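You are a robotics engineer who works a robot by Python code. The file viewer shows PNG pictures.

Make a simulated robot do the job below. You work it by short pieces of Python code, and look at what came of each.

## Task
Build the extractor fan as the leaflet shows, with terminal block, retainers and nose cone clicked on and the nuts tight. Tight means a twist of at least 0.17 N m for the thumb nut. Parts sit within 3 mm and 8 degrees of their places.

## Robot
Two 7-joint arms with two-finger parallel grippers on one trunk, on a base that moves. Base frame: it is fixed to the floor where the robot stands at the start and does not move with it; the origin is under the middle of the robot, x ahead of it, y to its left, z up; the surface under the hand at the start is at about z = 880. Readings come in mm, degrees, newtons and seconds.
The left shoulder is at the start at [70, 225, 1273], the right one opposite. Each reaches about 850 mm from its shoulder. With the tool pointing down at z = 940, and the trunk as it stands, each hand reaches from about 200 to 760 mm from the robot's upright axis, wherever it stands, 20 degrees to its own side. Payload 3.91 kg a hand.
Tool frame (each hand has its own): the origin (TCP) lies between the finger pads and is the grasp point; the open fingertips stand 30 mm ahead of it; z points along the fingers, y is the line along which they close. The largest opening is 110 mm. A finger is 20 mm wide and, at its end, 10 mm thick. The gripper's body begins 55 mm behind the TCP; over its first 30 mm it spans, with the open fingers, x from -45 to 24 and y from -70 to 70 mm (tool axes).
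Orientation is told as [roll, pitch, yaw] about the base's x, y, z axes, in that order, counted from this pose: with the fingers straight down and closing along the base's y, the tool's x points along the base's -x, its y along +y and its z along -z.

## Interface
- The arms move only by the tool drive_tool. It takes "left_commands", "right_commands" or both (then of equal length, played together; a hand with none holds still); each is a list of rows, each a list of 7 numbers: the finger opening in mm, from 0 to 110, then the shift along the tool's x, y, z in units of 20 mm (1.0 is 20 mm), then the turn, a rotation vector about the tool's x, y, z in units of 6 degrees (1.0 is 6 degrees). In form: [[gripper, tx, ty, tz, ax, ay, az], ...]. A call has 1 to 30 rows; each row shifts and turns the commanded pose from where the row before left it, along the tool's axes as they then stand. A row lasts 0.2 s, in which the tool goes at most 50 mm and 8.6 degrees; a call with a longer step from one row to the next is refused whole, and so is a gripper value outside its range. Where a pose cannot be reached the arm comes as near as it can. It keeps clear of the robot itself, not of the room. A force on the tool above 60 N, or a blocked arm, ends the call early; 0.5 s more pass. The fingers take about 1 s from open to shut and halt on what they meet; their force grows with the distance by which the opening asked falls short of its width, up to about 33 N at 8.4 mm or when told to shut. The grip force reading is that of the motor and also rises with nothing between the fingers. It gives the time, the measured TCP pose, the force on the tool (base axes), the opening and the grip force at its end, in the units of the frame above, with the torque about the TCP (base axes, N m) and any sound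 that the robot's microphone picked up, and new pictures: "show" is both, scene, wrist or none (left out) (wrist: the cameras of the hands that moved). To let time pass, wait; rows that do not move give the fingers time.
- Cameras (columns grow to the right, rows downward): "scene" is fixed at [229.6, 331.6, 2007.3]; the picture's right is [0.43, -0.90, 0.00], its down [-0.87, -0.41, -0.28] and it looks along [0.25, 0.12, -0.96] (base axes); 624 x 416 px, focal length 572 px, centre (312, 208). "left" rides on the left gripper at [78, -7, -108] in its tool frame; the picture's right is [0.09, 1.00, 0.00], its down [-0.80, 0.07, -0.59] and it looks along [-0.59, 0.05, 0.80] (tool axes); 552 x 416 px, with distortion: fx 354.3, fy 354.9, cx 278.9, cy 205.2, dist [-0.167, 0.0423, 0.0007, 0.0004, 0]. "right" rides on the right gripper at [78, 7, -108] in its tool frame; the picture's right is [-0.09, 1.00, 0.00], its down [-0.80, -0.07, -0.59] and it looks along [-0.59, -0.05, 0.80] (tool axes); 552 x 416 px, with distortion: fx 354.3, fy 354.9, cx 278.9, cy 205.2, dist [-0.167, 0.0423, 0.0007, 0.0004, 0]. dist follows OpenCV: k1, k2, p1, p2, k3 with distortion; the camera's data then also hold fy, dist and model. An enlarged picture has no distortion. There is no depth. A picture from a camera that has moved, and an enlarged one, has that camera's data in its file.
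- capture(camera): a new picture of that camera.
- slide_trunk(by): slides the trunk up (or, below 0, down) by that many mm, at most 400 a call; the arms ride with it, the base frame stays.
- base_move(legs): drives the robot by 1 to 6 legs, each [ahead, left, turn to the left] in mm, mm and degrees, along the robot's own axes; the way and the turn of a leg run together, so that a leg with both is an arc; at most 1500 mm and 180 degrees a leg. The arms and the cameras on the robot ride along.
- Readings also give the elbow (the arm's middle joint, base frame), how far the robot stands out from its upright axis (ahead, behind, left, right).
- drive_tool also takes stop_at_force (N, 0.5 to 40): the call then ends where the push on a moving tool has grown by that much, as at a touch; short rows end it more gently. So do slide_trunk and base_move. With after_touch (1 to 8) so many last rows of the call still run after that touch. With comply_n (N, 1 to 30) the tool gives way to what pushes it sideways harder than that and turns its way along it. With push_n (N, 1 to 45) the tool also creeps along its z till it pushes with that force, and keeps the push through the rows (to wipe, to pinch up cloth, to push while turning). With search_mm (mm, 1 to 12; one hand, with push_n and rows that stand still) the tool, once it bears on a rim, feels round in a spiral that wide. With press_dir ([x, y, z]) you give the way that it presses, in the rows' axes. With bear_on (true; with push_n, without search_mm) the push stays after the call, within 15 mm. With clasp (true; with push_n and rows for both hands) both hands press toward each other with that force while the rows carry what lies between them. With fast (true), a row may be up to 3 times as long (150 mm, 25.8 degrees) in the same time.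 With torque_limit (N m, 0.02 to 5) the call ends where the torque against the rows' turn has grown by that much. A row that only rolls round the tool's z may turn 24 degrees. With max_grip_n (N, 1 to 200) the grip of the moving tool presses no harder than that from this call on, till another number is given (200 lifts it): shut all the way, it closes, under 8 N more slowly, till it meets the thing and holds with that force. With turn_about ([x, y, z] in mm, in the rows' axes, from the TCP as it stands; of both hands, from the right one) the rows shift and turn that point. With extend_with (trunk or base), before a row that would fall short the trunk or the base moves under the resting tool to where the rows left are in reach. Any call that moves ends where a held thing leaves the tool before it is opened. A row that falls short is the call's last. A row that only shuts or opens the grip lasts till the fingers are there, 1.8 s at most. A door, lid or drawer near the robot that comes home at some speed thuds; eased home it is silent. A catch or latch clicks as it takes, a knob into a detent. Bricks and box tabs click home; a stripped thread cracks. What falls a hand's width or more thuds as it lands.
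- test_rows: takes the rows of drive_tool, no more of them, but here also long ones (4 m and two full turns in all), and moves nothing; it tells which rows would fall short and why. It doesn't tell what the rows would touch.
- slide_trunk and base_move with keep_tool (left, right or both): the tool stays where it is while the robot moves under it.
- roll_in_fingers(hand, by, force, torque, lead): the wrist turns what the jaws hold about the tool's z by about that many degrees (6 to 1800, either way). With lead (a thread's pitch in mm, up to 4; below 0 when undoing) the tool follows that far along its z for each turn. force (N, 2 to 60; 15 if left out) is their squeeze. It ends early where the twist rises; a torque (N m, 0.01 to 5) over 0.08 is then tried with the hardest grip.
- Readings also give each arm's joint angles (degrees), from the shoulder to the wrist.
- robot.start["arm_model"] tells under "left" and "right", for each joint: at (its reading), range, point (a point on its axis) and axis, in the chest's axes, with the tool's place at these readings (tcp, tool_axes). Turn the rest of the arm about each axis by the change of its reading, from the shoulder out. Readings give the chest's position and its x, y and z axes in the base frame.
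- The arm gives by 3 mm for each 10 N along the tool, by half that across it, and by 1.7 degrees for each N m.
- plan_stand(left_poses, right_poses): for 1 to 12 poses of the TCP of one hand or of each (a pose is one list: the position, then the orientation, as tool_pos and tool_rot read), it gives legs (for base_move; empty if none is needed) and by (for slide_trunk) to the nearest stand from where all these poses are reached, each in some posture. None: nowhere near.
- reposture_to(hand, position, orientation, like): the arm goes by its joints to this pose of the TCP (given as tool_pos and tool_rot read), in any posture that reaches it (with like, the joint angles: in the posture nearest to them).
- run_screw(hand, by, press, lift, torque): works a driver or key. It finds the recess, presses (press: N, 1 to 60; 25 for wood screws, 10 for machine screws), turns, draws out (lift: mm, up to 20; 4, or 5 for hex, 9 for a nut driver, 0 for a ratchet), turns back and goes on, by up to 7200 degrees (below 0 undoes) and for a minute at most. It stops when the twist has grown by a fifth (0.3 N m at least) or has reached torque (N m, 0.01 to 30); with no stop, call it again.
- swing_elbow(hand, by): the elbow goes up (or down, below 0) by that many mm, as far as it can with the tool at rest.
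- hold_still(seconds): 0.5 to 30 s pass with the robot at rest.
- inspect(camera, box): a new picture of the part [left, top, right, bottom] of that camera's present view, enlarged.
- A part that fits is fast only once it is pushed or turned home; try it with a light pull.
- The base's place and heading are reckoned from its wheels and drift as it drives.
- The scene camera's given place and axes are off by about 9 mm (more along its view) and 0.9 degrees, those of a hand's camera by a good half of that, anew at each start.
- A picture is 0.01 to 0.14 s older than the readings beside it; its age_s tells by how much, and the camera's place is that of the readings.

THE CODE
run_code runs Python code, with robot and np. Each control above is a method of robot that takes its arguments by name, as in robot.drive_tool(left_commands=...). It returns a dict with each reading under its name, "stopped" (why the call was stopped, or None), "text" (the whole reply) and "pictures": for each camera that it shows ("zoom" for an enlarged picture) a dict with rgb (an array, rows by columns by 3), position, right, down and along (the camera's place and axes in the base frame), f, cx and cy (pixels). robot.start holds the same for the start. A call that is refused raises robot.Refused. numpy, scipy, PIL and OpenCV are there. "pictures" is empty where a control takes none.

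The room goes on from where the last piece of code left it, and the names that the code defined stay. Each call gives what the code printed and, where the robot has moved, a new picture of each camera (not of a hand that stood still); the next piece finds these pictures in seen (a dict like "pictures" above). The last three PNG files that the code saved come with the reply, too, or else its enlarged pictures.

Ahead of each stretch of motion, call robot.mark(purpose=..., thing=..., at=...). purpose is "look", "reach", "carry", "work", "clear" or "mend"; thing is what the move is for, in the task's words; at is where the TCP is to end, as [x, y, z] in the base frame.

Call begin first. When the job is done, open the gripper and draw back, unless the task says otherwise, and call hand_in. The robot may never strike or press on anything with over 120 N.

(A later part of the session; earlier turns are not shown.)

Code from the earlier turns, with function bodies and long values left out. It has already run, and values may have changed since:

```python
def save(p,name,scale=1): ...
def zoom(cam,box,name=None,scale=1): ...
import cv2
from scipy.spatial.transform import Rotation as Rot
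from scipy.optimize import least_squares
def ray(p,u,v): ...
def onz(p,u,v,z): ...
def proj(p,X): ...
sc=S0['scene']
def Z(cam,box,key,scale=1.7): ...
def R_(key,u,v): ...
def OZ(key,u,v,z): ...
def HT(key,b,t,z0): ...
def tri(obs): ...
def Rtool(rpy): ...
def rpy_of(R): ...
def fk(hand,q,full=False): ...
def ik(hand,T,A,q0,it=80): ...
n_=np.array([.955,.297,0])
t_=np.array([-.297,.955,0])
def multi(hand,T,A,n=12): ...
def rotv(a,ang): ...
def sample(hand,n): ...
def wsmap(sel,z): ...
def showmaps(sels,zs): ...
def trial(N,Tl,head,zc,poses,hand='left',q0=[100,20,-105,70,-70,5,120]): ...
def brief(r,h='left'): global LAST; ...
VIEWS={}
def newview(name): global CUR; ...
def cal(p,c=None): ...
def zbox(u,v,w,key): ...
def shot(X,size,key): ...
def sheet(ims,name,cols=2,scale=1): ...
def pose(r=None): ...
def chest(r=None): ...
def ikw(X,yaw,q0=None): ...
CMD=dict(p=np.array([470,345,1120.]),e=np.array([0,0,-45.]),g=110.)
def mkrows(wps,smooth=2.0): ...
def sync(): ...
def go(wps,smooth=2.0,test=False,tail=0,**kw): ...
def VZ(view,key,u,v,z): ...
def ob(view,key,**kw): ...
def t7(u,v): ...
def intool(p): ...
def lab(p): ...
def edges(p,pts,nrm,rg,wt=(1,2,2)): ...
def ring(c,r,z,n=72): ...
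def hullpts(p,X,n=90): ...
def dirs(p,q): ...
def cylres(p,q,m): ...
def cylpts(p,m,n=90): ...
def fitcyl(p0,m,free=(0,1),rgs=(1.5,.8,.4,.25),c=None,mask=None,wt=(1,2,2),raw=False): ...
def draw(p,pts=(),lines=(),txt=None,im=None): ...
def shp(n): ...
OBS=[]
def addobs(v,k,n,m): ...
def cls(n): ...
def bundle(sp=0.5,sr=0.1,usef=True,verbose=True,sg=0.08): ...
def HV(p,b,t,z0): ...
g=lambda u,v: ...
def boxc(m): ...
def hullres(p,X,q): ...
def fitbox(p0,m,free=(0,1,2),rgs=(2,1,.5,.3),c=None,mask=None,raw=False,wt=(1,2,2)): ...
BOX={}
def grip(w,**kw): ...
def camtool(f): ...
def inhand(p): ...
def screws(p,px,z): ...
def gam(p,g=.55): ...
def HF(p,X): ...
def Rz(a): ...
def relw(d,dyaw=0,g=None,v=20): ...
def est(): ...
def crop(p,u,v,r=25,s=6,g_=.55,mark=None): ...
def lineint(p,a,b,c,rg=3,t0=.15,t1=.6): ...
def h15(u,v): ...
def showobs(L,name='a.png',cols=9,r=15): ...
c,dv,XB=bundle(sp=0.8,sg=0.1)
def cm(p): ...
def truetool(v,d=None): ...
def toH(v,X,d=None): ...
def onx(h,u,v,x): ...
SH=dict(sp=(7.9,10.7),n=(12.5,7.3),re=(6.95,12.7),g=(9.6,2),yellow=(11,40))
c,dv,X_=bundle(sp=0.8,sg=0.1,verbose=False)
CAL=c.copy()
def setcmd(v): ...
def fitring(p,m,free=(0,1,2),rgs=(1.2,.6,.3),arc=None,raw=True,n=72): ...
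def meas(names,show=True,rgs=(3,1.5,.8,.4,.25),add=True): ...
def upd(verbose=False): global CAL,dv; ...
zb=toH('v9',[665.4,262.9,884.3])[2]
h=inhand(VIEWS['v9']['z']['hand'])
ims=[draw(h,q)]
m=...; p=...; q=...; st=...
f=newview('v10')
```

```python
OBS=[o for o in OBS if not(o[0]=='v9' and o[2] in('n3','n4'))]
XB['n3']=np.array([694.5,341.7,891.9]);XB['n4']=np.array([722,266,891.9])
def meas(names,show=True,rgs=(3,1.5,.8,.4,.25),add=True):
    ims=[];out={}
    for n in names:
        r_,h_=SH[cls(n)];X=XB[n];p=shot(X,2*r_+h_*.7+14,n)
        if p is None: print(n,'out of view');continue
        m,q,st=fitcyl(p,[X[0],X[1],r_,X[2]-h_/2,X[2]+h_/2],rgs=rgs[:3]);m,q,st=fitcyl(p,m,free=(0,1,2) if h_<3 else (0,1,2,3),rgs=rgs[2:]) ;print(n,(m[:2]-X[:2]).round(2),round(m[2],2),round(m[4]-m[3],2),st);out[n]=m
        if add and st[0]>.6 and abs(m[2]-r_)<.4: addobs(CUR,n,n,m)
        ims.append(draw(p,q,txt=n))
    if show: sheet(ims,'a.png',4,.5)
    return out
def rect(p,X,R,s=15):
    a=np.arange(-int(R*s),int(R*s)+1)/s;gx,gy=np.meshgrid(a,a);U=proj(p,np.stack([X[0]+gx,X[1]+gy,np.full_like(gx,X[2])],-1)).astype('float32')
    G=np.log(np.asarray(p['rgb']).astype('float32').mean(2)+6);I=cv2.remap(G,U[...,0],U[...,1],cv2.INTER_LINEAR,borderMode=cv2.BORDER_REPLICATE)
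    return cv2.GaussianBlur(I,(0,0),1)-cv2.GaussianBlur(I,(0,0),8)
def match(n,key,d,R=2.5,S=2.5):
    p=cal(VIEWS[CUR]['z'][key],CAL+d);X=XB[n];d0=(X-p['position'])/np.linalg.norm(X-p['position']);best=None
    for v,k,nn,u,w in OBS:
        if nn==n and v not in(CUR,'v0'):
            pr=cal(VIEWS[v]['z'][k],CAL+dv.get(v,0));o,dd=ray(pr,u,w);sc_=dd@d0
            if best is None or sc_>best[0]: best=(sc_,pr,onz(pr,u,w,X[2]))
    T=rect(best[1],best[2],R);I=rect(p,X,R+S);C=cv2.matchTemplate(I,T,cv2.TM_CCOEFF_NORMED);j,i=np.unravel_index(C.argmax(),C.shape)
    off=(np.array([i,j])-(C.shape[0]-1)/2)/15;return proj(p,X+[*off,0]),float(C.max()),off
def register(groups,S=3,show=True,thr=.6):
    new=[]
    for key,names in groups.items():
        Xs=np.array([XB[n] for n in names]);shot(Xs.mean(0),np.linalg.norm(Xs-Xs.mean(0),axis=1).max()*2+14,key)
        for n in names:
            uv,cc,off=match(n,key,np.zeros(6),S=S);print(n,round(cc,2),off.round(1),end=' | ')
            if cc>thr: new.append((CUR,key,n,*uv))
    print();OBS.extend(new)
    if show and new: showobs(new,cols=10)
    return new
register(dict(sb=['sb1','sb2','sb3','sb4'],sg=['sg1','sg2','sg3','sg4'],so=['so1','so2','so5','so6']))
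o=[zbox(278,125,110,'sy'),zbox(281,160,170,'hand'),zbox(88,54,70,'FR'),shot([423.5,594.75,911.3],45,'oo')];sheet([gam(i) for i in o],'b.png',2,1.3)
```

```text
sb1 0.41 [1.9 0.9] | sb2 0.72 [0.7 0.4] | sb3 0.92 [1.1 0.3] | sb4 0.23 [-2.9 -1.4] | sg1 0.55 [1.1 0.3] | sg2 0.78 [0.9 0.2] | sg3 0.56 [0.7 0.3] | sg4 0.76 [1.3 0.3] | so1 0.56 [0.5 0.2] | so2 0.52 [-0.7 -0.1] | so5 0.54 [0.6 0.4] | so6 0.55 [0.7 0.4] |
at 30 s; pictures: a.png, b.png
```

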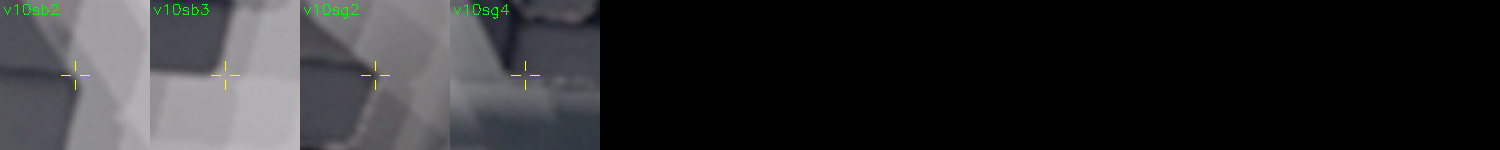

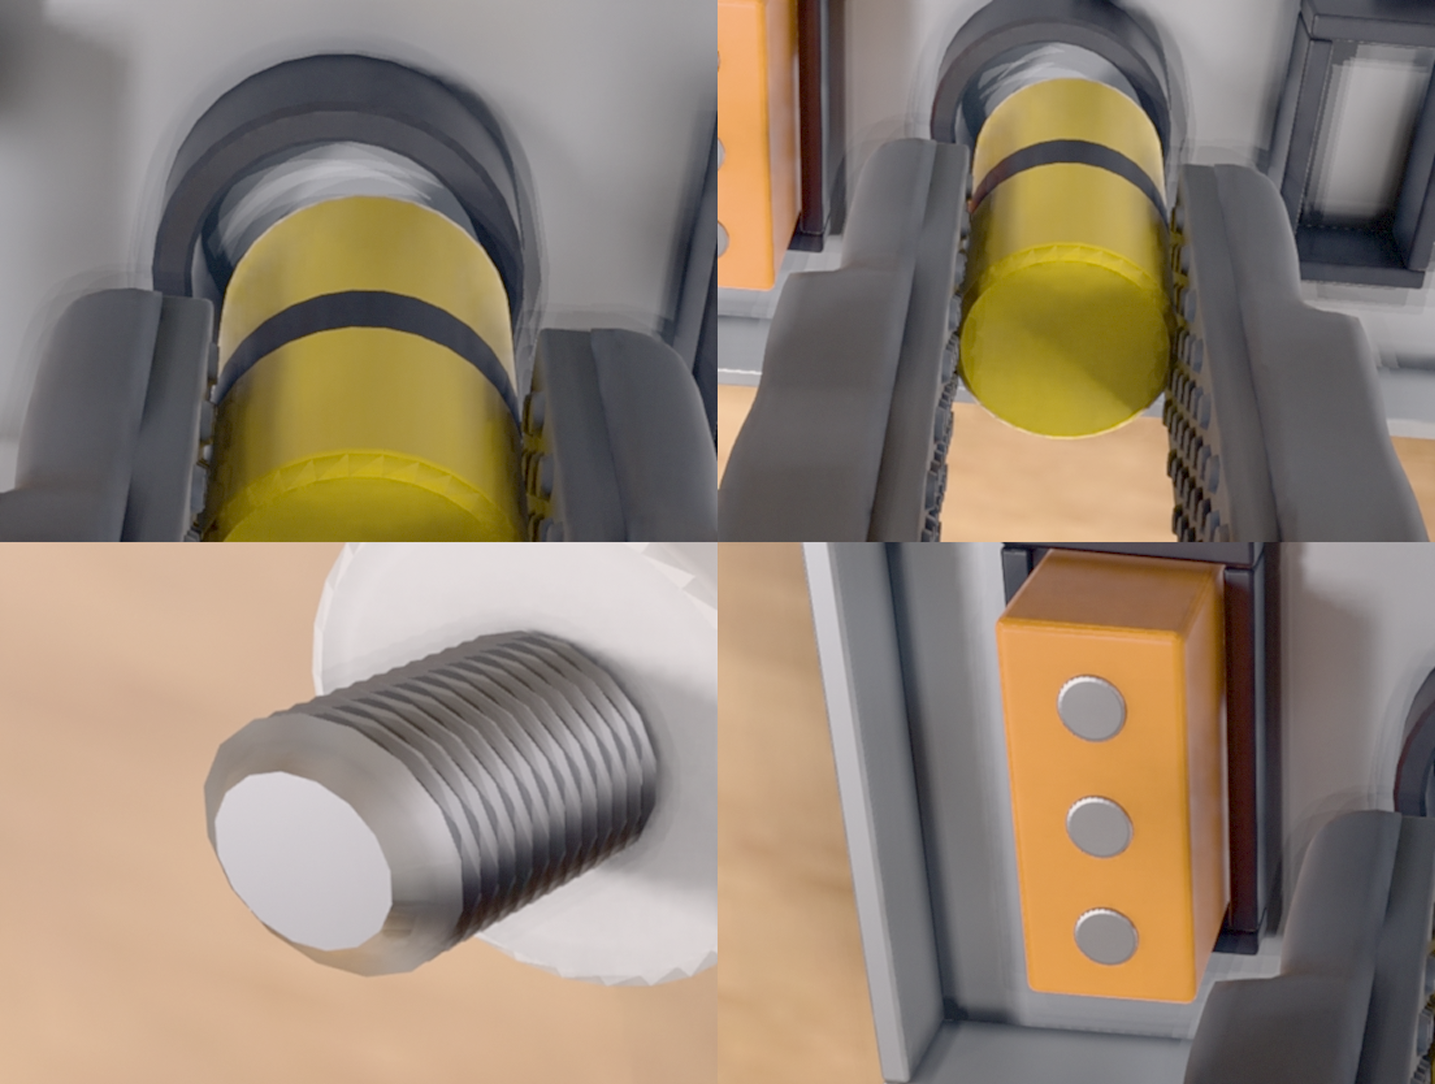

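```python
def ringobs(v,k,n,X,r,rgs=(1.2,.6,.3),uv=None,add=True):
    p0=VIEWS[v]['z'][k];p=cal(p0,CAL+dv.get(v,0));p['_lab']=lab(p0)
    if uv is not None: X=onz(p,*uv,X[2])
    m,q,st=fitring(p,[X[0],X[1],r,X[2]],rgs=rgs);print(v,n,m.round(2),st)
    if add:
        OBS[:]=[o for o in OBS if not(o[0]==v and o[2]==n)];OBS.append((v,k,n,*proj(p,[m[0],m[1],m[3]])))
    return draw(p,q,txt=v+n)
ims=[ringobs('v4','FR','st1',XB['st1'],2.05,(.3,.15),(268,233)),ringobs('v5','FR','st1',XB['st1'],2.05,(.3,.15),h15(1243,1092)),ringobs('v10','FR','st1',XB['st1'],2.05,(.3,.15),(303/1.3,860/1.3-417))]
for n,(u,w) in dict(oo1=(1092,708),oo2=(1099,826),oo3=(1106,935)).items(): ringobs('v10','oo',n,[0,0,911.5],2.8,(.4,.2),(u/1.3-552,w/1.3-417))
for n,k in dict(so5='so',so6='so',so1='so').items():
    uv,cc,off=match(n,k,np.zeros(6));OBS.append(('v10',k,n,*uv))
upd()
for z in(897.3,898.5,899.7):
    for v in('v4','v5','v10'):
        p=cal(VIEWS[v]['z']['sy'],CAL+dv[v]);c0=[459.5-.43*(z-897.3),612.9+.3*(z-897.3)]
        m,q,st=fitring(p,[*c0,14.3,z],rgs=(.6,.3),arc=(lambda X,U:U[:,1]<215) if v=='v10' else None);print(z,v,m.round(2),st)
ims.append(draw(p,q,im=gam(p)))
h=inhand(VIEWS['v10']['z']['sy']);m,q,st=fitring(h,[1,0,11,-50.2],free=(0,1),rgs=(.6,.3),arc=lambda X,U:X[:,0]<-3);print('held bottom',m.round(2),st);ims.append(draw(h,q))
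h=inhand(VIEWS['v10']['z']['hand']);m,q,st=fitring(h,[1,0,11,-10.2],free=(0,1),rgs=(.6,.3),arc=lambda X,U:X[:,0]>4);print('held top',m.round(2),st);ims.append(draw(h,q))
sheet(ims,'a.png',3,.7)
```

```text
v4 st1 [394.45 639.54   1.95 991.83] (1.0, 0.01)
v5 st1 [394.39 639.56   1.94 991.83] (1.0, 0.017)
v10 st1 [395.16 639.92   1.97 991.83] (1.0, 0.011)
v10 oo1 [419.12 604.55   2.88 911.5 ] (0.83, 0.03)
v10 oo2 [424.25 594.95   2.88 911.5 ] (0.88, 0.033)
v10 oo3 [429.37 585.34   2.88 911.5 ] (0.83, 0.028)
cal [-0.41  4.52  0.84 -0.06  0.11 -0.03] true [460.97 613.99 954.11] [ -0.11   0.1  -61.81] true-cmd [ 1.47  0.39 -0.89]
897.3 v4 [459.72 612.8   14.54 897.3 ] (0.44, 0.053)
897.3 v5 [459.57 612.77  14.18 897.3 ] (0.64, 0.03)
897.3 v10 [459.59 612.08  14.88 897.3 ] (0.29, 0.056)
898.5 v4 [458.73 613.31  14.64 898.5 ] (0.79, 0.036)
898.5 v5 [459.1  613.17  14.19 898.5 ] (0.53, 0.055)
898.5 v10 [459.27 612.54  14.76 898.5 ] (0.31, 0.057)
899.7 v4 [458.31 613.55  14.56 899.7 ] (0.81, 0.039)
899.7 v5 [458.65 613.32  14.28 899.7 ] (0.47, 0.058)
899.7 v10 [458.43 613.85  14.47 899.7 ] (0.46, 0.025)
held bottom [  0.97   0.29  11.   -50.2 ] (0.28, 0.049)
held top [  0.82  -0.22  11.   -10.2 ] (0.31, 0.044)
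at 30 s; pictures: a.png
```

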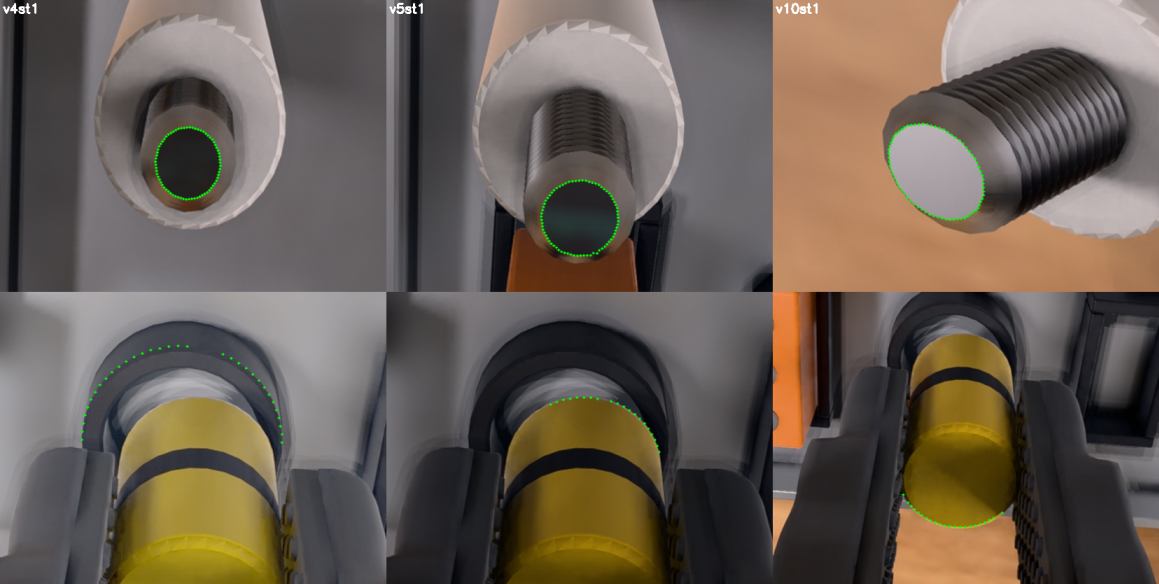

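```python
XB['ring']=np.array([458.55,613.65,899.3])
d=toH('v10',XB['ring'])-[.9,.15,-50.2];print(d)
setcmd('v10');CMD['e'][2]=-61.8
w1=relw([d[0],d[1],-1.5],v=1.5);w2=(w1[0]+[0,0,-19],None,None,4)
robot.mark(purpose='carry',thing='yellow capacitor',at=(w1[0]+[0,0,-15]).tolist())
r=go([w1,w2],smooth=1,stop_at_force=6)
f=newview('v11');print(camtool(f))
o=[zbox(278,125,110,'sy'),zbox(281,160,170,'hand')];sheet([gam(i) for i in o],'b.png',2,1)
```

```text
[-1.646138   -2.34238765 -4.61144143]
t 32.2 stop: None | pos [457.6, 614.6, 935.3] rot [0.2, 0.0, -61.8] F [0.9, 0.3, 3.9] M [-0.05, -0.06, -0.01] w 20.3 g 33.5 q [83.3, 75.8, -120.1, 80.9, -53.3, 3.6, 27.6] chest [136.4, 46.8, 1391.0]
   >> left joints allow a turn about the tool's z of: [200.0, -150.0]
   meas-cmd [-0.5  0.3  1.7]
(array([457.98102016, 613.62008412, 936.16780775]), array([ 1.61917954e-01, -3.82295975e-02, -6.17856478e+01]))
at 32 s; pictures: scene, left, b.png
```

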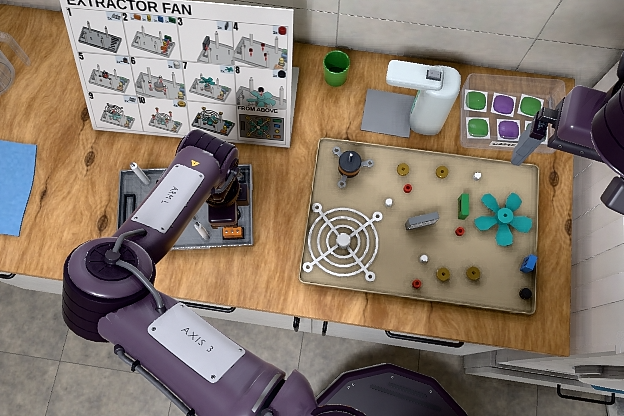

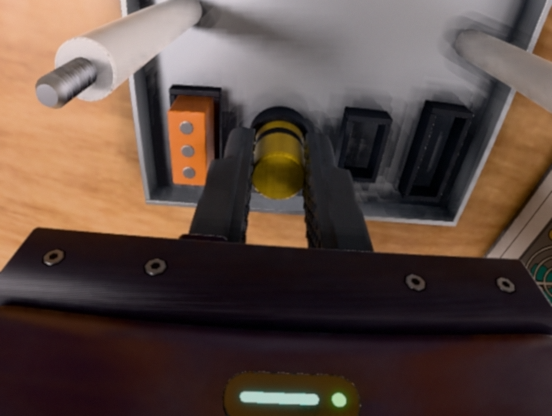

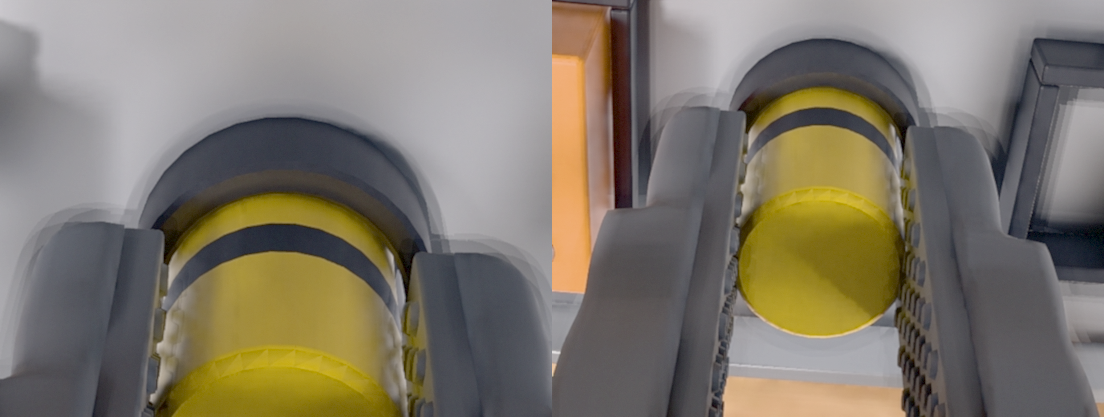

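```python
for uv in[(325,455),(420,570),(500,675),(410,295)]:
    o,d=R_('r_fr',*uv)
    for Tw in(-245,-270):
        X=o+d*(Tw-o@t_)/(d@t_);print(uv,Tw,round(X@n_),round(X[2]),end=' ; ')
    print()
for uv in[(519,125),(500,92),(505,150)]:
    for z in(1150,1200,1250): X=onz(sc,*uv,z)+[21,7,0];print((X-[664,262,0]).round(),end=' ')
    print()
c_,Rc=chest()
q,e,m=ikw([622,44,935],-182,[80,0,-110,70,-65,0,-40]);print(q.round(),e,m.round());t,a,pts,axs=fk('left',q,True);print([(np.round((Rc@p+c_)@n_),np.round((Rc@p+c_)@t_),np.round((Rc@p+c_)[2])) for p in pts[3:]],(axs[4:6]@Rc.T).round(2))
q=VIEWS['v8']['read']['left_joint angles'];t,a,pts,axs=fk('left',q,True);print((pts[3:]@Rc.T+c_).round(),(axs[4:6]@Rc.T).round(2))
wps=[([458,614,990],None,27,25),([622,44,990],-182,30)];go(wps,test=True)
Z('scene',[490,235,570,315],'s_blue',1.3);
```

```text
(325, 455) -245 453 1163 ; (325, 455) -270 464 1131 ; 
(420, 570) -245 517 1163 ; (420, 570) -270 535 1131 ; 
(500, 675) -245 584 1167 ; (500, 675) -270 610 1136 ; 
(410, 295) -245 436 1029 ; (410, 295) -270 445 981 ; 
[  80.  -61. 1150.] [  51.  -53. 1200.] [  22.  -45. 1250.] 
[ 123.  -13. 1150.] [  91.   -7. 1200.] [  60.   -2. 1250.] 
[  29.  -56. 1150.] [   3.  -48. 1200.] [ -22.  -40. 1250.] 
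[  73.   -7. -105.   52.  -70.   -6.  -39.] 4.767181692698101e-13 [ 97.  16.  42.  50.  14. 109. 133.]
[(np.float64(514.0), np.float64(108.0), np.float64(1300.0)), (np.float64(614.0), np.float64(-140.0), np.float64(1200.0)), (np.float64(607.0), np.float64(-143.0), np.float64(1125.0)), (np.float64(607.0), np.float64(-143.0), np.float64(1070.0))] [[-0.79 -0.6   0.1 ]
 [-0.6   0.8  -0.  ]]
[[ 439.  412. 1355.]
 [ 657.  258. 1254.]
 [ 659.  259. 1179.]
 [ 659.  259. 1124.]] [[-0.64 -0.76 -0.03]
 [-0.76  0.64 -0.01]]
19 rows: every row is in reach
at 32 s; pictures: scene, s_blue.png
```

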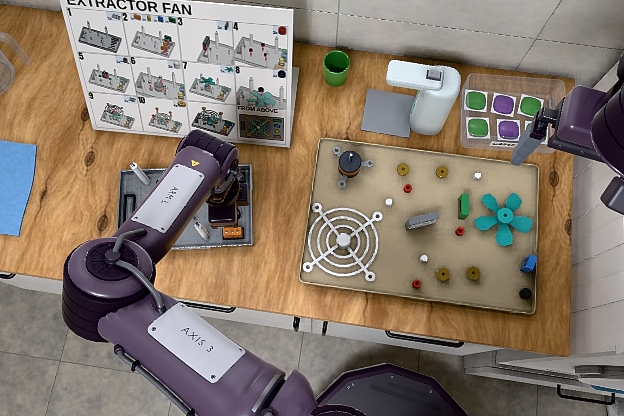

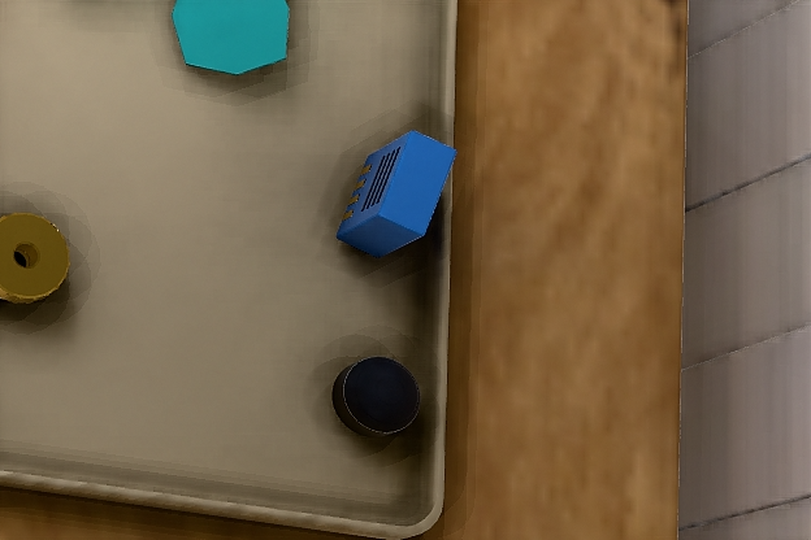

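```python
C4=np.array([OZ('s_blue',*uv,919) for uv in[(413,130),(456,152),(424,235),(379,212)]]);off=XB['n2']-OZ('s_blue',23,256,895.5);off[2]=0
b=C4.mean(0)+off;d=C4[0]+C4[1]-C4[2]-C4[3];ya=np.degrees(np.arctan2(d[1],d[0]));print(b,ya,off,np.linalg.norm(d)/2,HT('s_blue',(336,235),(379,212),884))
CONE=OZ('s_blue',382,395,897)+off;print(CONE)
robot.mark(purpose='clear',thing='yellow capacitor',at=[458,614,936])
grip(27)
robot.mark(purpose='reach',thing='blue relay',at=[b[0],b[1],985])
r=go([([458,614,985],None,27,25),([b[0],b[1],985],ya-180,28)])
f=newview('v12');print(camtool(f))
```

```text
[615.61471142  44.12918875 919.        ] -1.07566989658423 [19.85949549  7.47574894  0.        ] 26.660487749390608 (array([582.3,  43.6, 884. ]), array([582.6,  44. , 919.7]))
[559.97263581  26.75564317 897.        ]
t 33.8 stop: None | pos [457.2, 614.5, 935.0] rot [-0.1, -0.3, -61.7] F [-0.1, 0.4, 0.1] M [0.0, -0.01, 0.01] w 27.2 g 0.1 q [83.3, 75.7, -120.0, 80.8, -53.6, 4.0, 27.6] chest [137.2, 49.2, 1391.3]
   >> left joints allow a turn about the tool's z of: [200.0, -150.0]
t 38.7 stop: None | pos [613.1, 46.7, 986.5] rot [-0.1, -0.2, 179.1] F [-0.5, 0.3, 0.7] M [0.03, 0.02, 0.0] w 27.2 g 0.0 q [87.6, -5.4, -115.9, 68.1, -65.1, 7.0, -22.9] chest [139.5, 44.7, 1391.0]
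   >> left joints allow a turn about the tool's z of: [170.0, -210.0]
   meas-cmd [-2.5  2.6  1.5]
(array([614.36900592,  46.89182561, 986.90403056]), array([ 1.12114311e-02, -2.20565578e-01,  1.78962444e+02]))
at 39 s; pictures: scene, left
```

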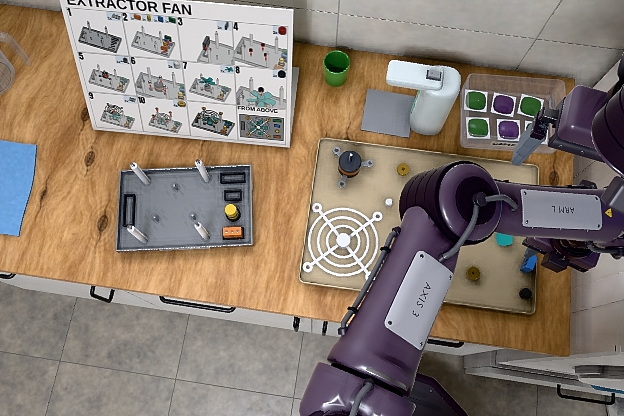

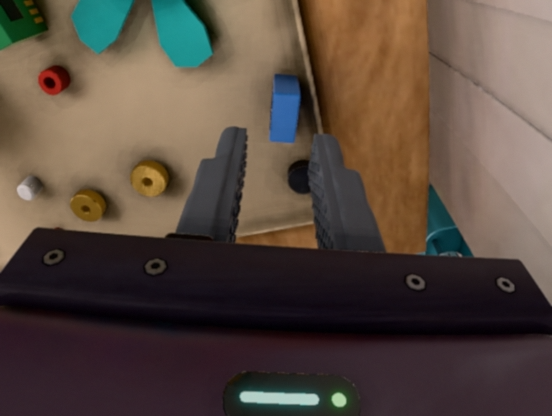

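```python
meas(['sp2','n1','n2','re1'],show=False);upd()
p=zbox(286,108,120,'blue');zbox(300,177,70,'cone');zbox(150,50,200,'fan')
m,q,st=fitbox(p,[b[0],b[1],ya,27.5,14,884.2,919.5],free=(0,1,2,3,4),c=CAL+dv[CUR],rgs=(3,1.5,.8,.4,.25));print(m.round(2),st);BOX['blue']=m
bb=proj(cal(p,CAL+dv[CUR]),boxc(m));sheet([draw(p,q,[bb[:4],bb[4:]]),gam(VIEWS[CUR]['z']['cone'])],'a.png',2)
print(toH(CUR,[m[0],m[1],884.2]))
```

```text
sp2 [-0.3  -1.18] 7.96 10.69 (np.float64(0.96), 0.034)
n1 [-0.64 -0.77] 12.48 7.79 (np.float64(0.91), 0.049)
n2 [-0.75 -0.85] 12.5 7.72 (np.float64(0.94), 0.05)
re1 [-0.39 -1.13] 7.0 13.58 (np.float64(0.82), 0.044)
cal [-0.22  4.53  0.91 -0.08  0.04 -0.03] true [614.65  47.37 986.79] [-5.0000e-02 -2.1000e-01  1.7897e+02] true-cmd [-0.97  3.24  1.79]
[ 6.1402e+02  4.4540e+01 -8.8000e-01  2.7650e+01  1.3820e+01  8.8420e+02
  9.1950e+02] (0.86, 0.07)
[   0.21228988    2.93967954 -102.58984711]
at 39 s; pictures: a.png
```

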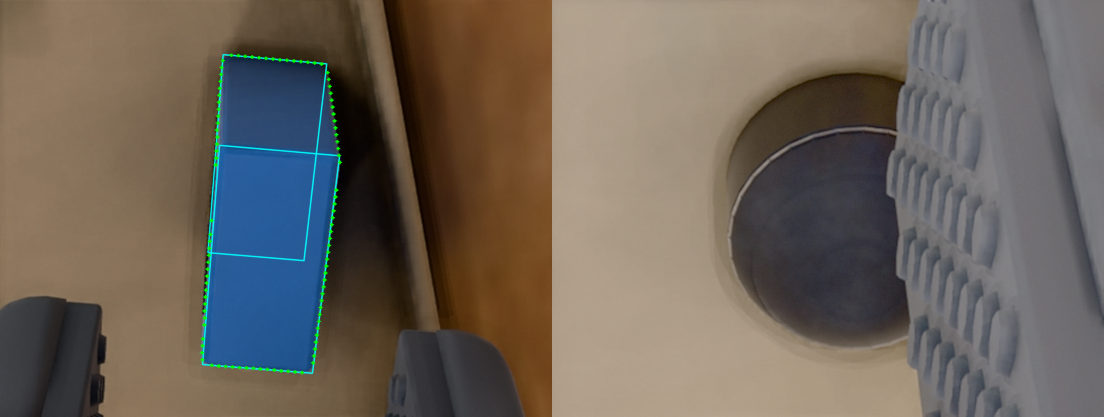

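```python
robot.mark(purpose='reach',thing='blue relay',at=[614,44.5,932])
r=go([([614.5,43.8,931.5],-180.9,27,18)]);r=grip(0)
f=newview('v13');p=zbox(281,155,170,'hand')
meas(['sp2','n1','n2','re1'],show=False);upd()
def heldbox(key,dims,zb,m0=(0,0,0),free=(0,1,2)):
    h=inhand(VIEWS[CUR]['z'][key]);L,W,Hh=dims
    tipv=min(proj(h,[-10,-W/2,-30])[1],proj(h,[-10,W/2,-30])[1]);farv=proj(h,[L/2-2,0,zb+Hh])[1]
    m,q,st=fitbox(h,[*m0,L,W,zb,zb+Hh],free=free,raw=True,rgs=(2,1,.5,.3),mask=lambda U:(U[:,1]<tipv-3)|(U[:,1]>farv));bb=proj(h,boxc(m));print('held',m.round(2),st)
    return m,draw(h,q,[bb[:4],bb[4:]],im=gam(h,.7))
zb=toH(CUR,[614,44.5,884.2])[2];print(toH(CUR,[614,44.5,884.2]))
HELD,im=heldbox('hand',(27.65,13.82,35.3),zb);sheet([im,gam(p,.7)],'a.png',2,1.3)
```

```text
t 40.2 stop: None | pos [614.2, 45.1, 932.2] rot [-0.1, -0.2, 179.1] F [-0.9, -0.1, -0.8] M [-0.01, 0.0, -0.02] w 27.2 g 0.1 q [81.1, -8.5, -119.8, 60.3, -60.9, 5.8, -25.9] chest [139.4, 44.5, 1391.0]
   >> left joints allow a turn about the tool's z of: [170.0, -250.0]
   meas-cmd [-0.3  1.3  0.7]
t 41.2 stop: None | pos [614.3, 45.2, 934.3] rot [-0.1, -0.3, 179.1] F [0.4, -0.7, 0.4] M [0.0, -0.03, 0.0] w 12.7 g 32.7 q [81.1, -8.6, -119.8, 60.3, -60.9, 5.8, -25.9] chest [139.5, 44.5, 1391.0]
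   >> left joints allow a turn about the tool's z of: [170.0, -250.0]
sp2 out of view
n1 [0.04 0.47] 12.46 7.02 (np.float64(0.1), 0.045)
n2 [ 0.33 -0.13] 12.43 7.74 (np.float64(0.61), 0.062)
re1 out of view
cal [-0.22  4.54  0.94 -0.08  0.04 -0.03] true [614.3   45.75 933.44] [ 2.0000e-02 -2.8000e-01  1.7893e+02] true-cmd [-0.2   1.95  1.94]
[ 4.10655050e-02  1.23686782e+00 -4.92451674e+01]
held [  0.28  -0.23   0.49  27.65  13.82 -49.25 -13.95] (0.42, 0.08)
at 41 s; pictures: scene, left, a.png
```

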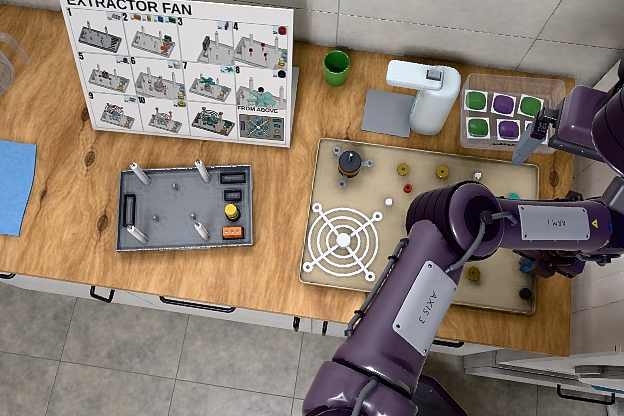

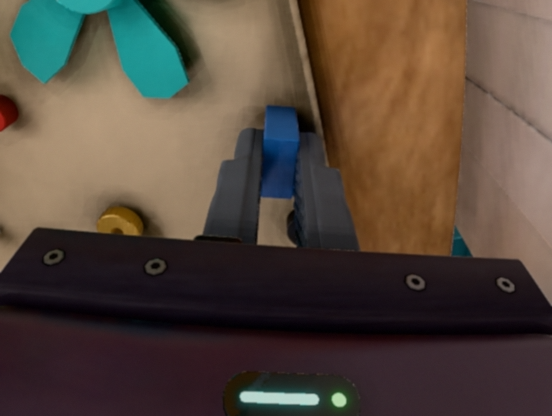

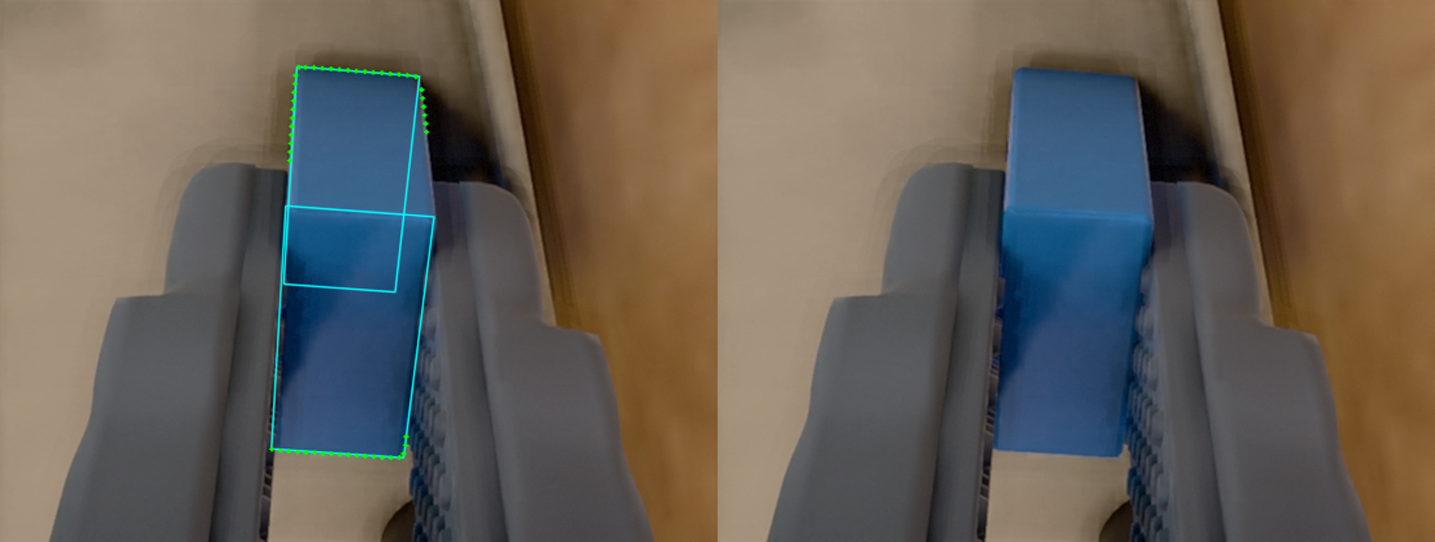

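```python
setcmd(CUR)
def cen(k): return np.mean([XB[k+str(i)] for i in(1,2,3,4)],0)
tgt=cen('sb')-Rz(-62.3)@[HELD[0],HELD[1],HELD[5]]+[0,0,6];print(tgt)
robot.mark(purpose='carry',thing='blue relay',at=tgt.tolist())
r=go([([*CMD['p'][:2],995],None,0,30),([*tgt[:2],990],-62.3,0),(tgt,None,0,14)],smooth=2.5)
f=newview('v14');print(camtool(f))
SH['oo']=(2.85,.5)
for n,X in dict(oo1=[418.3,604.3],oo2=[423.5,594.7],oo3=[428.6,585.1]).items(): XB.setdefault(n,np.array([*X,911.5]))
def marks(names,show=False):
    ims=[]
    for n in names:
        r_=dict(oo=2.85,st=1.95,pin=1.7)[cls(n)];p=shot(XB[n],20,n)
        if p is None: print(n,'not in view');continue
        ims.append(ringobs(CUR,n,n,XB[n],r_,rgs=(2.2,1.2,.6,.3,.15) ))
    return ims
ims=marks(['oo1','oo2','oo3','st1'])
register(dict(sb=['sb1','sb2'],sg=['sg1','sg2','sg3','sg4'],so=['so1','so2','so5','so6']),thr=.55)
o=[zbox(281,115,110,'sock'),zbox(281,155,170,'hand')];sheet([gam(i) for i in o]+ims,'b.png',3,.8)
```

```text
[494.05192773 632.26886845 952.67245692]
t 46.6 stop: None | pos [493.3, 631.8, 953.8] rot [-0.2, 0.1, -62.1] F [0.6, 0.1, -0.5] M [0.0, -0.01, 0.0] w 12.7 g 33.3 q [84.2, 70.6, -117.3, 72.7, -57.9, 7.2, 25.1] chest [137.7, 50.0, 1387.8]
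   >> left joints allow a turn about the tool's z of: [200.0, -150.0]
   meas-cmd [-0.8 -0.5  1.1]
(array([492.9706269 , 630.97765605, 953.7718371 ]), array([ -0.17450195,   0.07677905, -62.09562405]))
v14 oo1 [417.98 604.65   3.02 911.5 ] (0.86, 0.032)
v14 oo2 [423.16 594.85   2.91 911.5 ] (0.79, 0.039)
v14 oo3 [428.34 585.19   2.92 911.5 ] (0.81, 0.04)
st1 not in view
sb1 0.41 [-0.5  0.7] | sb2 0.55 [-2.6  3. ] | sg1 0.37 [0.3 1. ] | sg2 0.78 [-0.3  0.9] | sg3 0.49 [-0.5  0.6] | sg4 0.3 [-1.1  3. ] | so1 0.71 [-0.9  0.3] | so2 0.53 [1.3 1.9] | so5 0.96 [-0.9  0.4] | so6 0.47 [-0.7  0.5] |
at 47 s; pictures: scene, left, a.png, b.png
```

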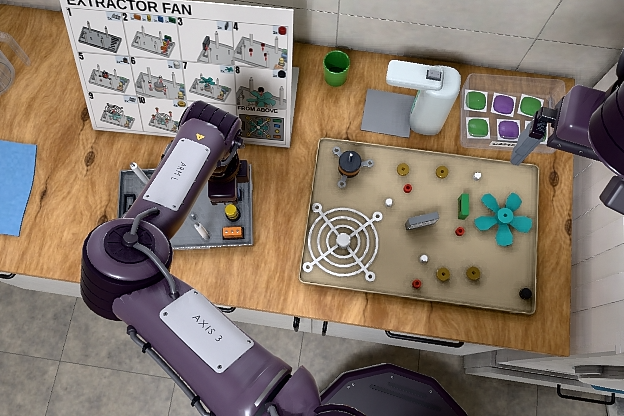

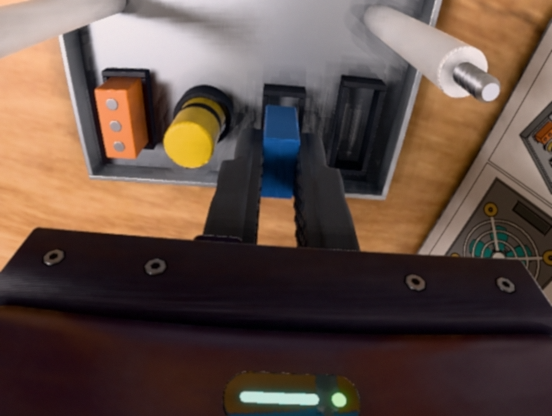

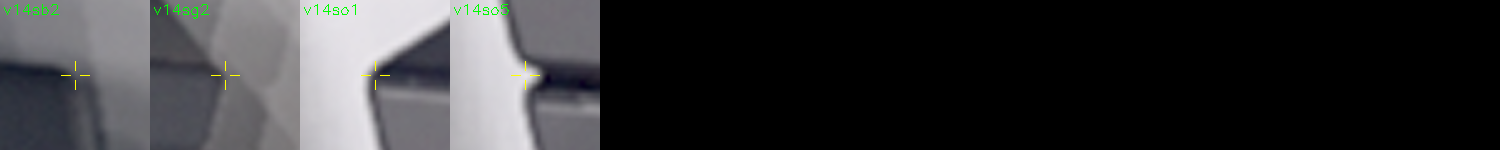

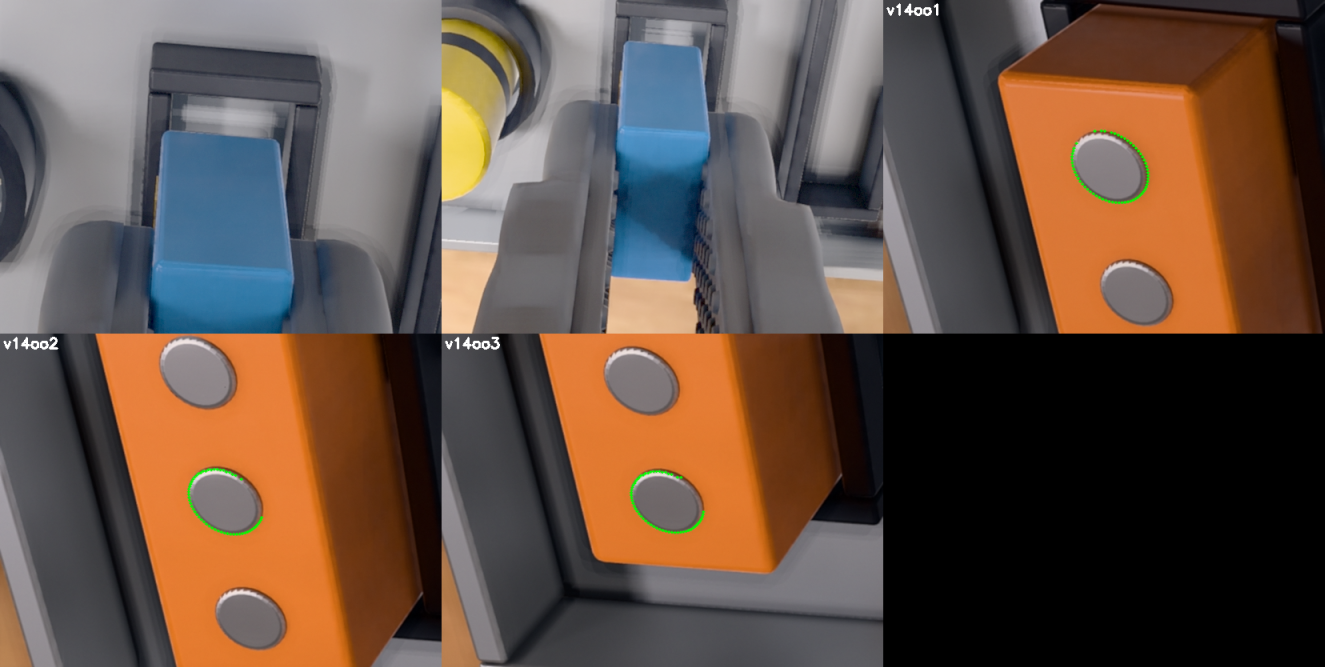

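```python
OBS[:]=[o for o in OBS if not(o[0]=='v14' and o[2]=='sb2')]
n0=len(OBS);ob('v14','sock',sb1=(187,85),sb2=(402,101))
p=zbox(489,92,70,'st2');XB['st2']=onz(cal(f),489,92,991.8)
im=ringobs('v14','st2','st2',XB['st2'],1.95,(1,.5,.25,.15))
upd()
HELD,im2=heldbox('hand',(27.65,13.82,35.3),-49.25)
print(toH(CUR,cen('sb')).round(2),toH(CUR,[XB['sb%d'%i] for i in(1,2,3,4)]).round(2))
h=inhand(VIEWS[CUR]['z']['sock']);zs=toH(CUR,cen('sb'))[2]
print([onz(h,*a,zs).round(2) for a in[(187,85),(402,101),(211,117),(369,129)]],[onz(h,*a,-49.25).round(2) for a in[(201,162),(349,173)]])
sheet([crop(h,187,85,20,6),crop(h,402,101,20,6),crop(h,211,117,20,6),crop(h,369,129,20,6),crop(h,201,162,20,6),crop(h,349,173,20,6)],'a.png',6)
```

```text
v14 st2 [503.73 698.86   2.01 991.8 ] (1.0, 0.011)
cal [-0.25  4.53  0.9  -0.08  0.05 -0.03] true [493.46 630.19 953.04] [-1.400e-01  6.000e-02 -6.215e+01] true-cmd [-0.6  -2.08  0.37]
held [  0.31  -0.22   0.7   27.65  13.82 -49.25 -13.95] (0.33, 0.055)
[ -1.44   1.38 -55.52] [[-18.67  -9.18 -55.53]
 [-18.84  11.44 -55.48]
 [ 15.74  11.84 -55.5 ]
 [ 16.    -8.59 -55.55]]
[array([-18.65,  -9.28, -55.52]), array([-18.95,  11.57, -55.52]), array([-15.75,  -6.76, -55.52]), array([-15.94,   8.73, -55.52])] [array([-13.53,  -7.4 , -49.25]), array([-13.71,   6.77, -49.25])]
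at 47 s; pictures: a.png
```

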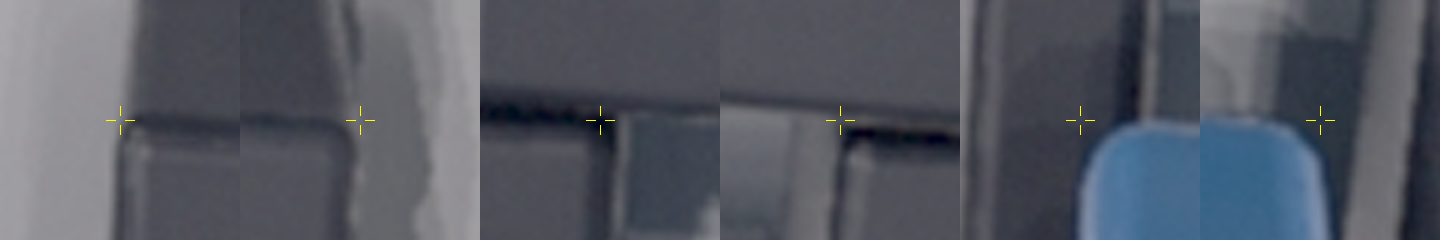

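```python
def insert(d,total,first=-2.5,dyaw=0,F=6,thing=None,v=4):
    o,R=truetool(CUR);CMD['p']=o.copy()
    w1=relw([d[0],d[1],first],dyaw,v=1.6);w2=(w1[0]+[0,0,total-first],None,None,v)
    robot.mark(purpose='carry',thing=thing,at=(w2[0]+[0,0,2]).tolist())
    return go([w1,w2],smooth=1,stop_at_force=F)
r=insert([-1.7,1.45],-20,thing='blue relay')
f=newview('v15');print(camtool(f))
o=[zbox(281,115,110,'sock'),zbox(281,155,170,'hand')];sheet([gam(i) for i in o],'b.png',2,.8)
```

```text
t 48.6 stop: None | pos [493.7, 632.8, 935.0] rot [0.1, 0.0, -62.1] F [-0.2, 0.3, 4.0] M [-0.03, -0.03, 0.02] w 12.7 g 32.7 q [81.0, 68.6, -117.4, 69.7, -54.8, 8.4, 25.2] chest [137.3, 46.8, 1387.9]
   >> left joints allow a turn about the tool's z of: [200.0, -150.0]
   meas-cmd [-0.3  0.4  2. ]
(array([493.91020839, 633.2031433 , 934.06361788]), array([-1.01351432e-01,  2.21699274e-02, -6.20296515e+01]))
at 49 s; pictures: scene, left, b.png
```

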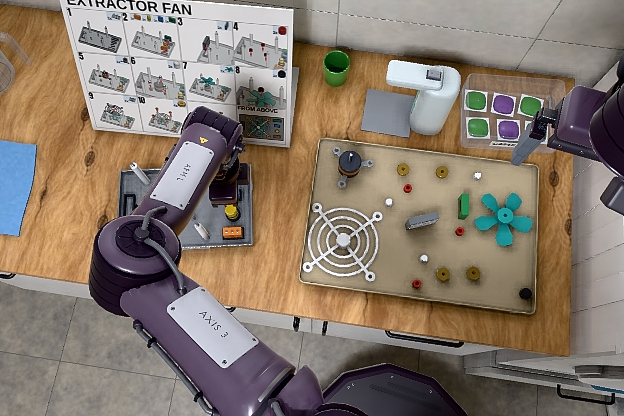

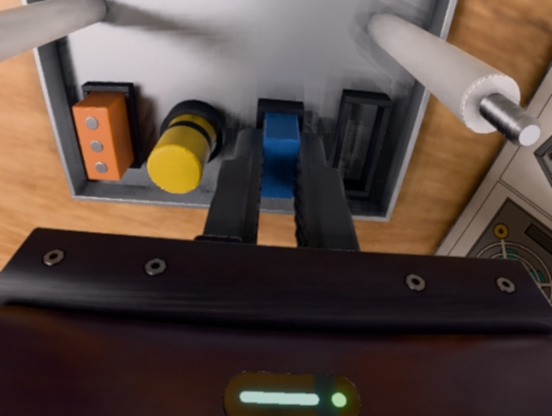

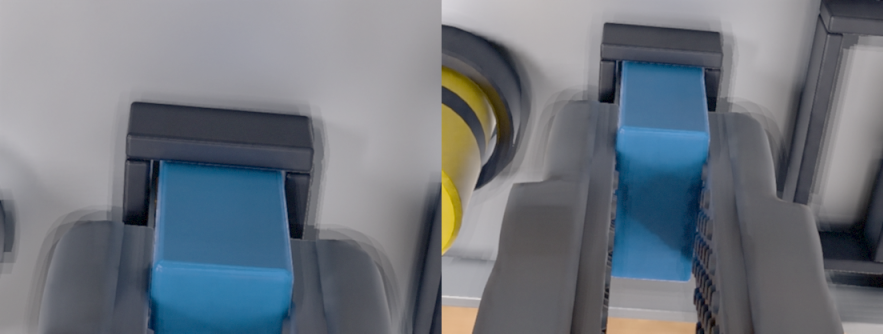

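```python
for uv in[(490,407),(440,395),(530,385),(620,450),(930,470)]:
    X=OZ('s_back',*uv,880)+off;print(round(X@n_),round(X@t_),end=' ; ')
print(HT('s_back',(490,407),(530,275),880))
G=BOX['green'];print(G,np.r_[G[:2],0]@n_,np.r_[G[:2],0]@t_)
robot.mark(purpose='clear',thing='blue relay',at=[493.7,632.8,935])
grip(20)
CMD['p'][2]+=1
robot.mark(purpose='reach',thing='green board',at=[G[0],G[1],980])
wps=[([*CMD['p'][:2],988],None,20,25),([G[0],G[1],980],G[2]-180,27)]
go(wps,test=True,smooth=2.5)
```

```text
854 74 ; 857 104 ; 872 51 ; 837 -6 ; 851 -190 ; (array([773.5, 316.5, 880. ]), array([ 773.6,  328.2, 1042.5]))
[669.48742433 201.99356819  21.68611523  43.43235763  13.38341394
 884.         919.47304295] 699.3525799886545 -5.933907403525501
t 50.4 stop: None | pos [493.9, 633.2, 935.3] rot [-0.2, -0.1, -62.1] F [0.4, -0.1, 0.3] M [0.0, -0.03, 0.0] w 19.8 g 0.0 q [81.1, 68.6, -117.3, 69.7, -55.1, 8.5, 25.1] chest [137.7, 48.6, 1387.6]
   >> left joints allow a turn about the tool's z of: [200.0, -150.0]
17 rows: every row is in reach
at 50 s; pictures: scene, left
```

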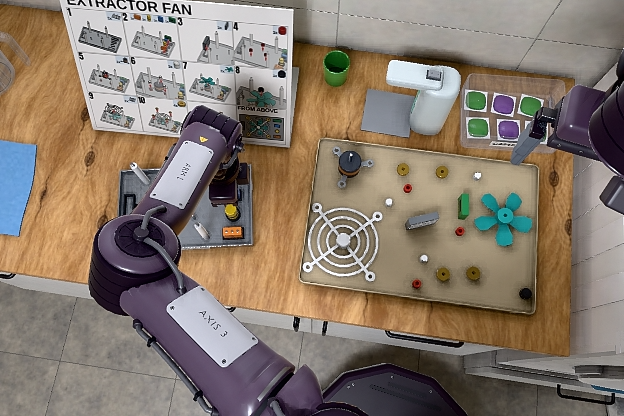

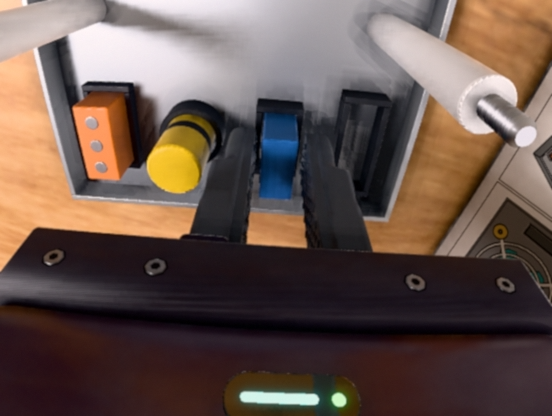

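```python
r=go(wps,smooth=2.5)
f=newview('v16')
meas(['sp2','sp3','n1','n2','re1','re2'],show=False);upd()
p=zbox(283,110,150,'green')
m,q,st=fitbox(p,[G[0],G[1],G[2],43.6,13.8,884.2,919.5],free=(0,1,2,3,4),c=CAL+dv[CUR],rgs=(3,1.5,.8,.4,.25));print(m.round(2),st);BOX['green']=m
bb=proj(cal(p,CAL+dv[CUR]),boxc(m));im=draw(p,q,[bb[:4],bb[4:]])
print(toH(CUR,[m[0],m[1],884.2]))
p=shot([603,266,908],95,'grey');p2=shot([690,118,895],120,'fan')
sheet([im,p,p2],'a.png',3)
```

```text
t 55.2 stop: None | pos [669.2, 204.0, 978.5] rot [0.1, 0.0, -158.2] F [-0.3, -0.2, 0.0] M [0.01, 0.02, -0.01] w 26.8 g 0.0 q [87.8, 12.5, -117.8, 66.8, -62.8, 8.5, -18.7] chest [139.0, 45.7, 1390.7]
   >> left joints allow a turn about the tool's z of: [170.0, -210.0]
   meas-cmd [-0.3  2.  -1.5]
sp2 [-0.33  0.41] 7.97 10.76 (np.float64(0.88), 0.022)
sp3 [-0.1  0.3] 7.95 10.56 (np.float64(1.0), 0.031)
n1 [1.8  1.05] 12.95 5.29 (np.float64(0.1), 0.055)
n2 [-0.68  2.95] 13.27 7.09 (np.float64(0.1), 0.024)
re1 [-1.38  0.54] 7.04 13.72 (np.float64(0.36), 0.038)
re2 [-0.41  0.5 ] 7.0 12.78 (np.float64(1.0), 0.025)
cal [-0.25  4.55  0.89 -0.06  0.05 -0.03] true [669.71 204.7  977.84] [-1.0000e-02 -3.0000e-02 -1.5823e+02] true-cmd [ 0.22  2.71 -2.16]
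[668.47 201.34  21.78  43.57  13.63 884.2  919.5 ] (0.85, 0.058)
[  2.35436832   2.67831683 -93.64463928]
at 55 s; pictures: scene, left, a.png
```

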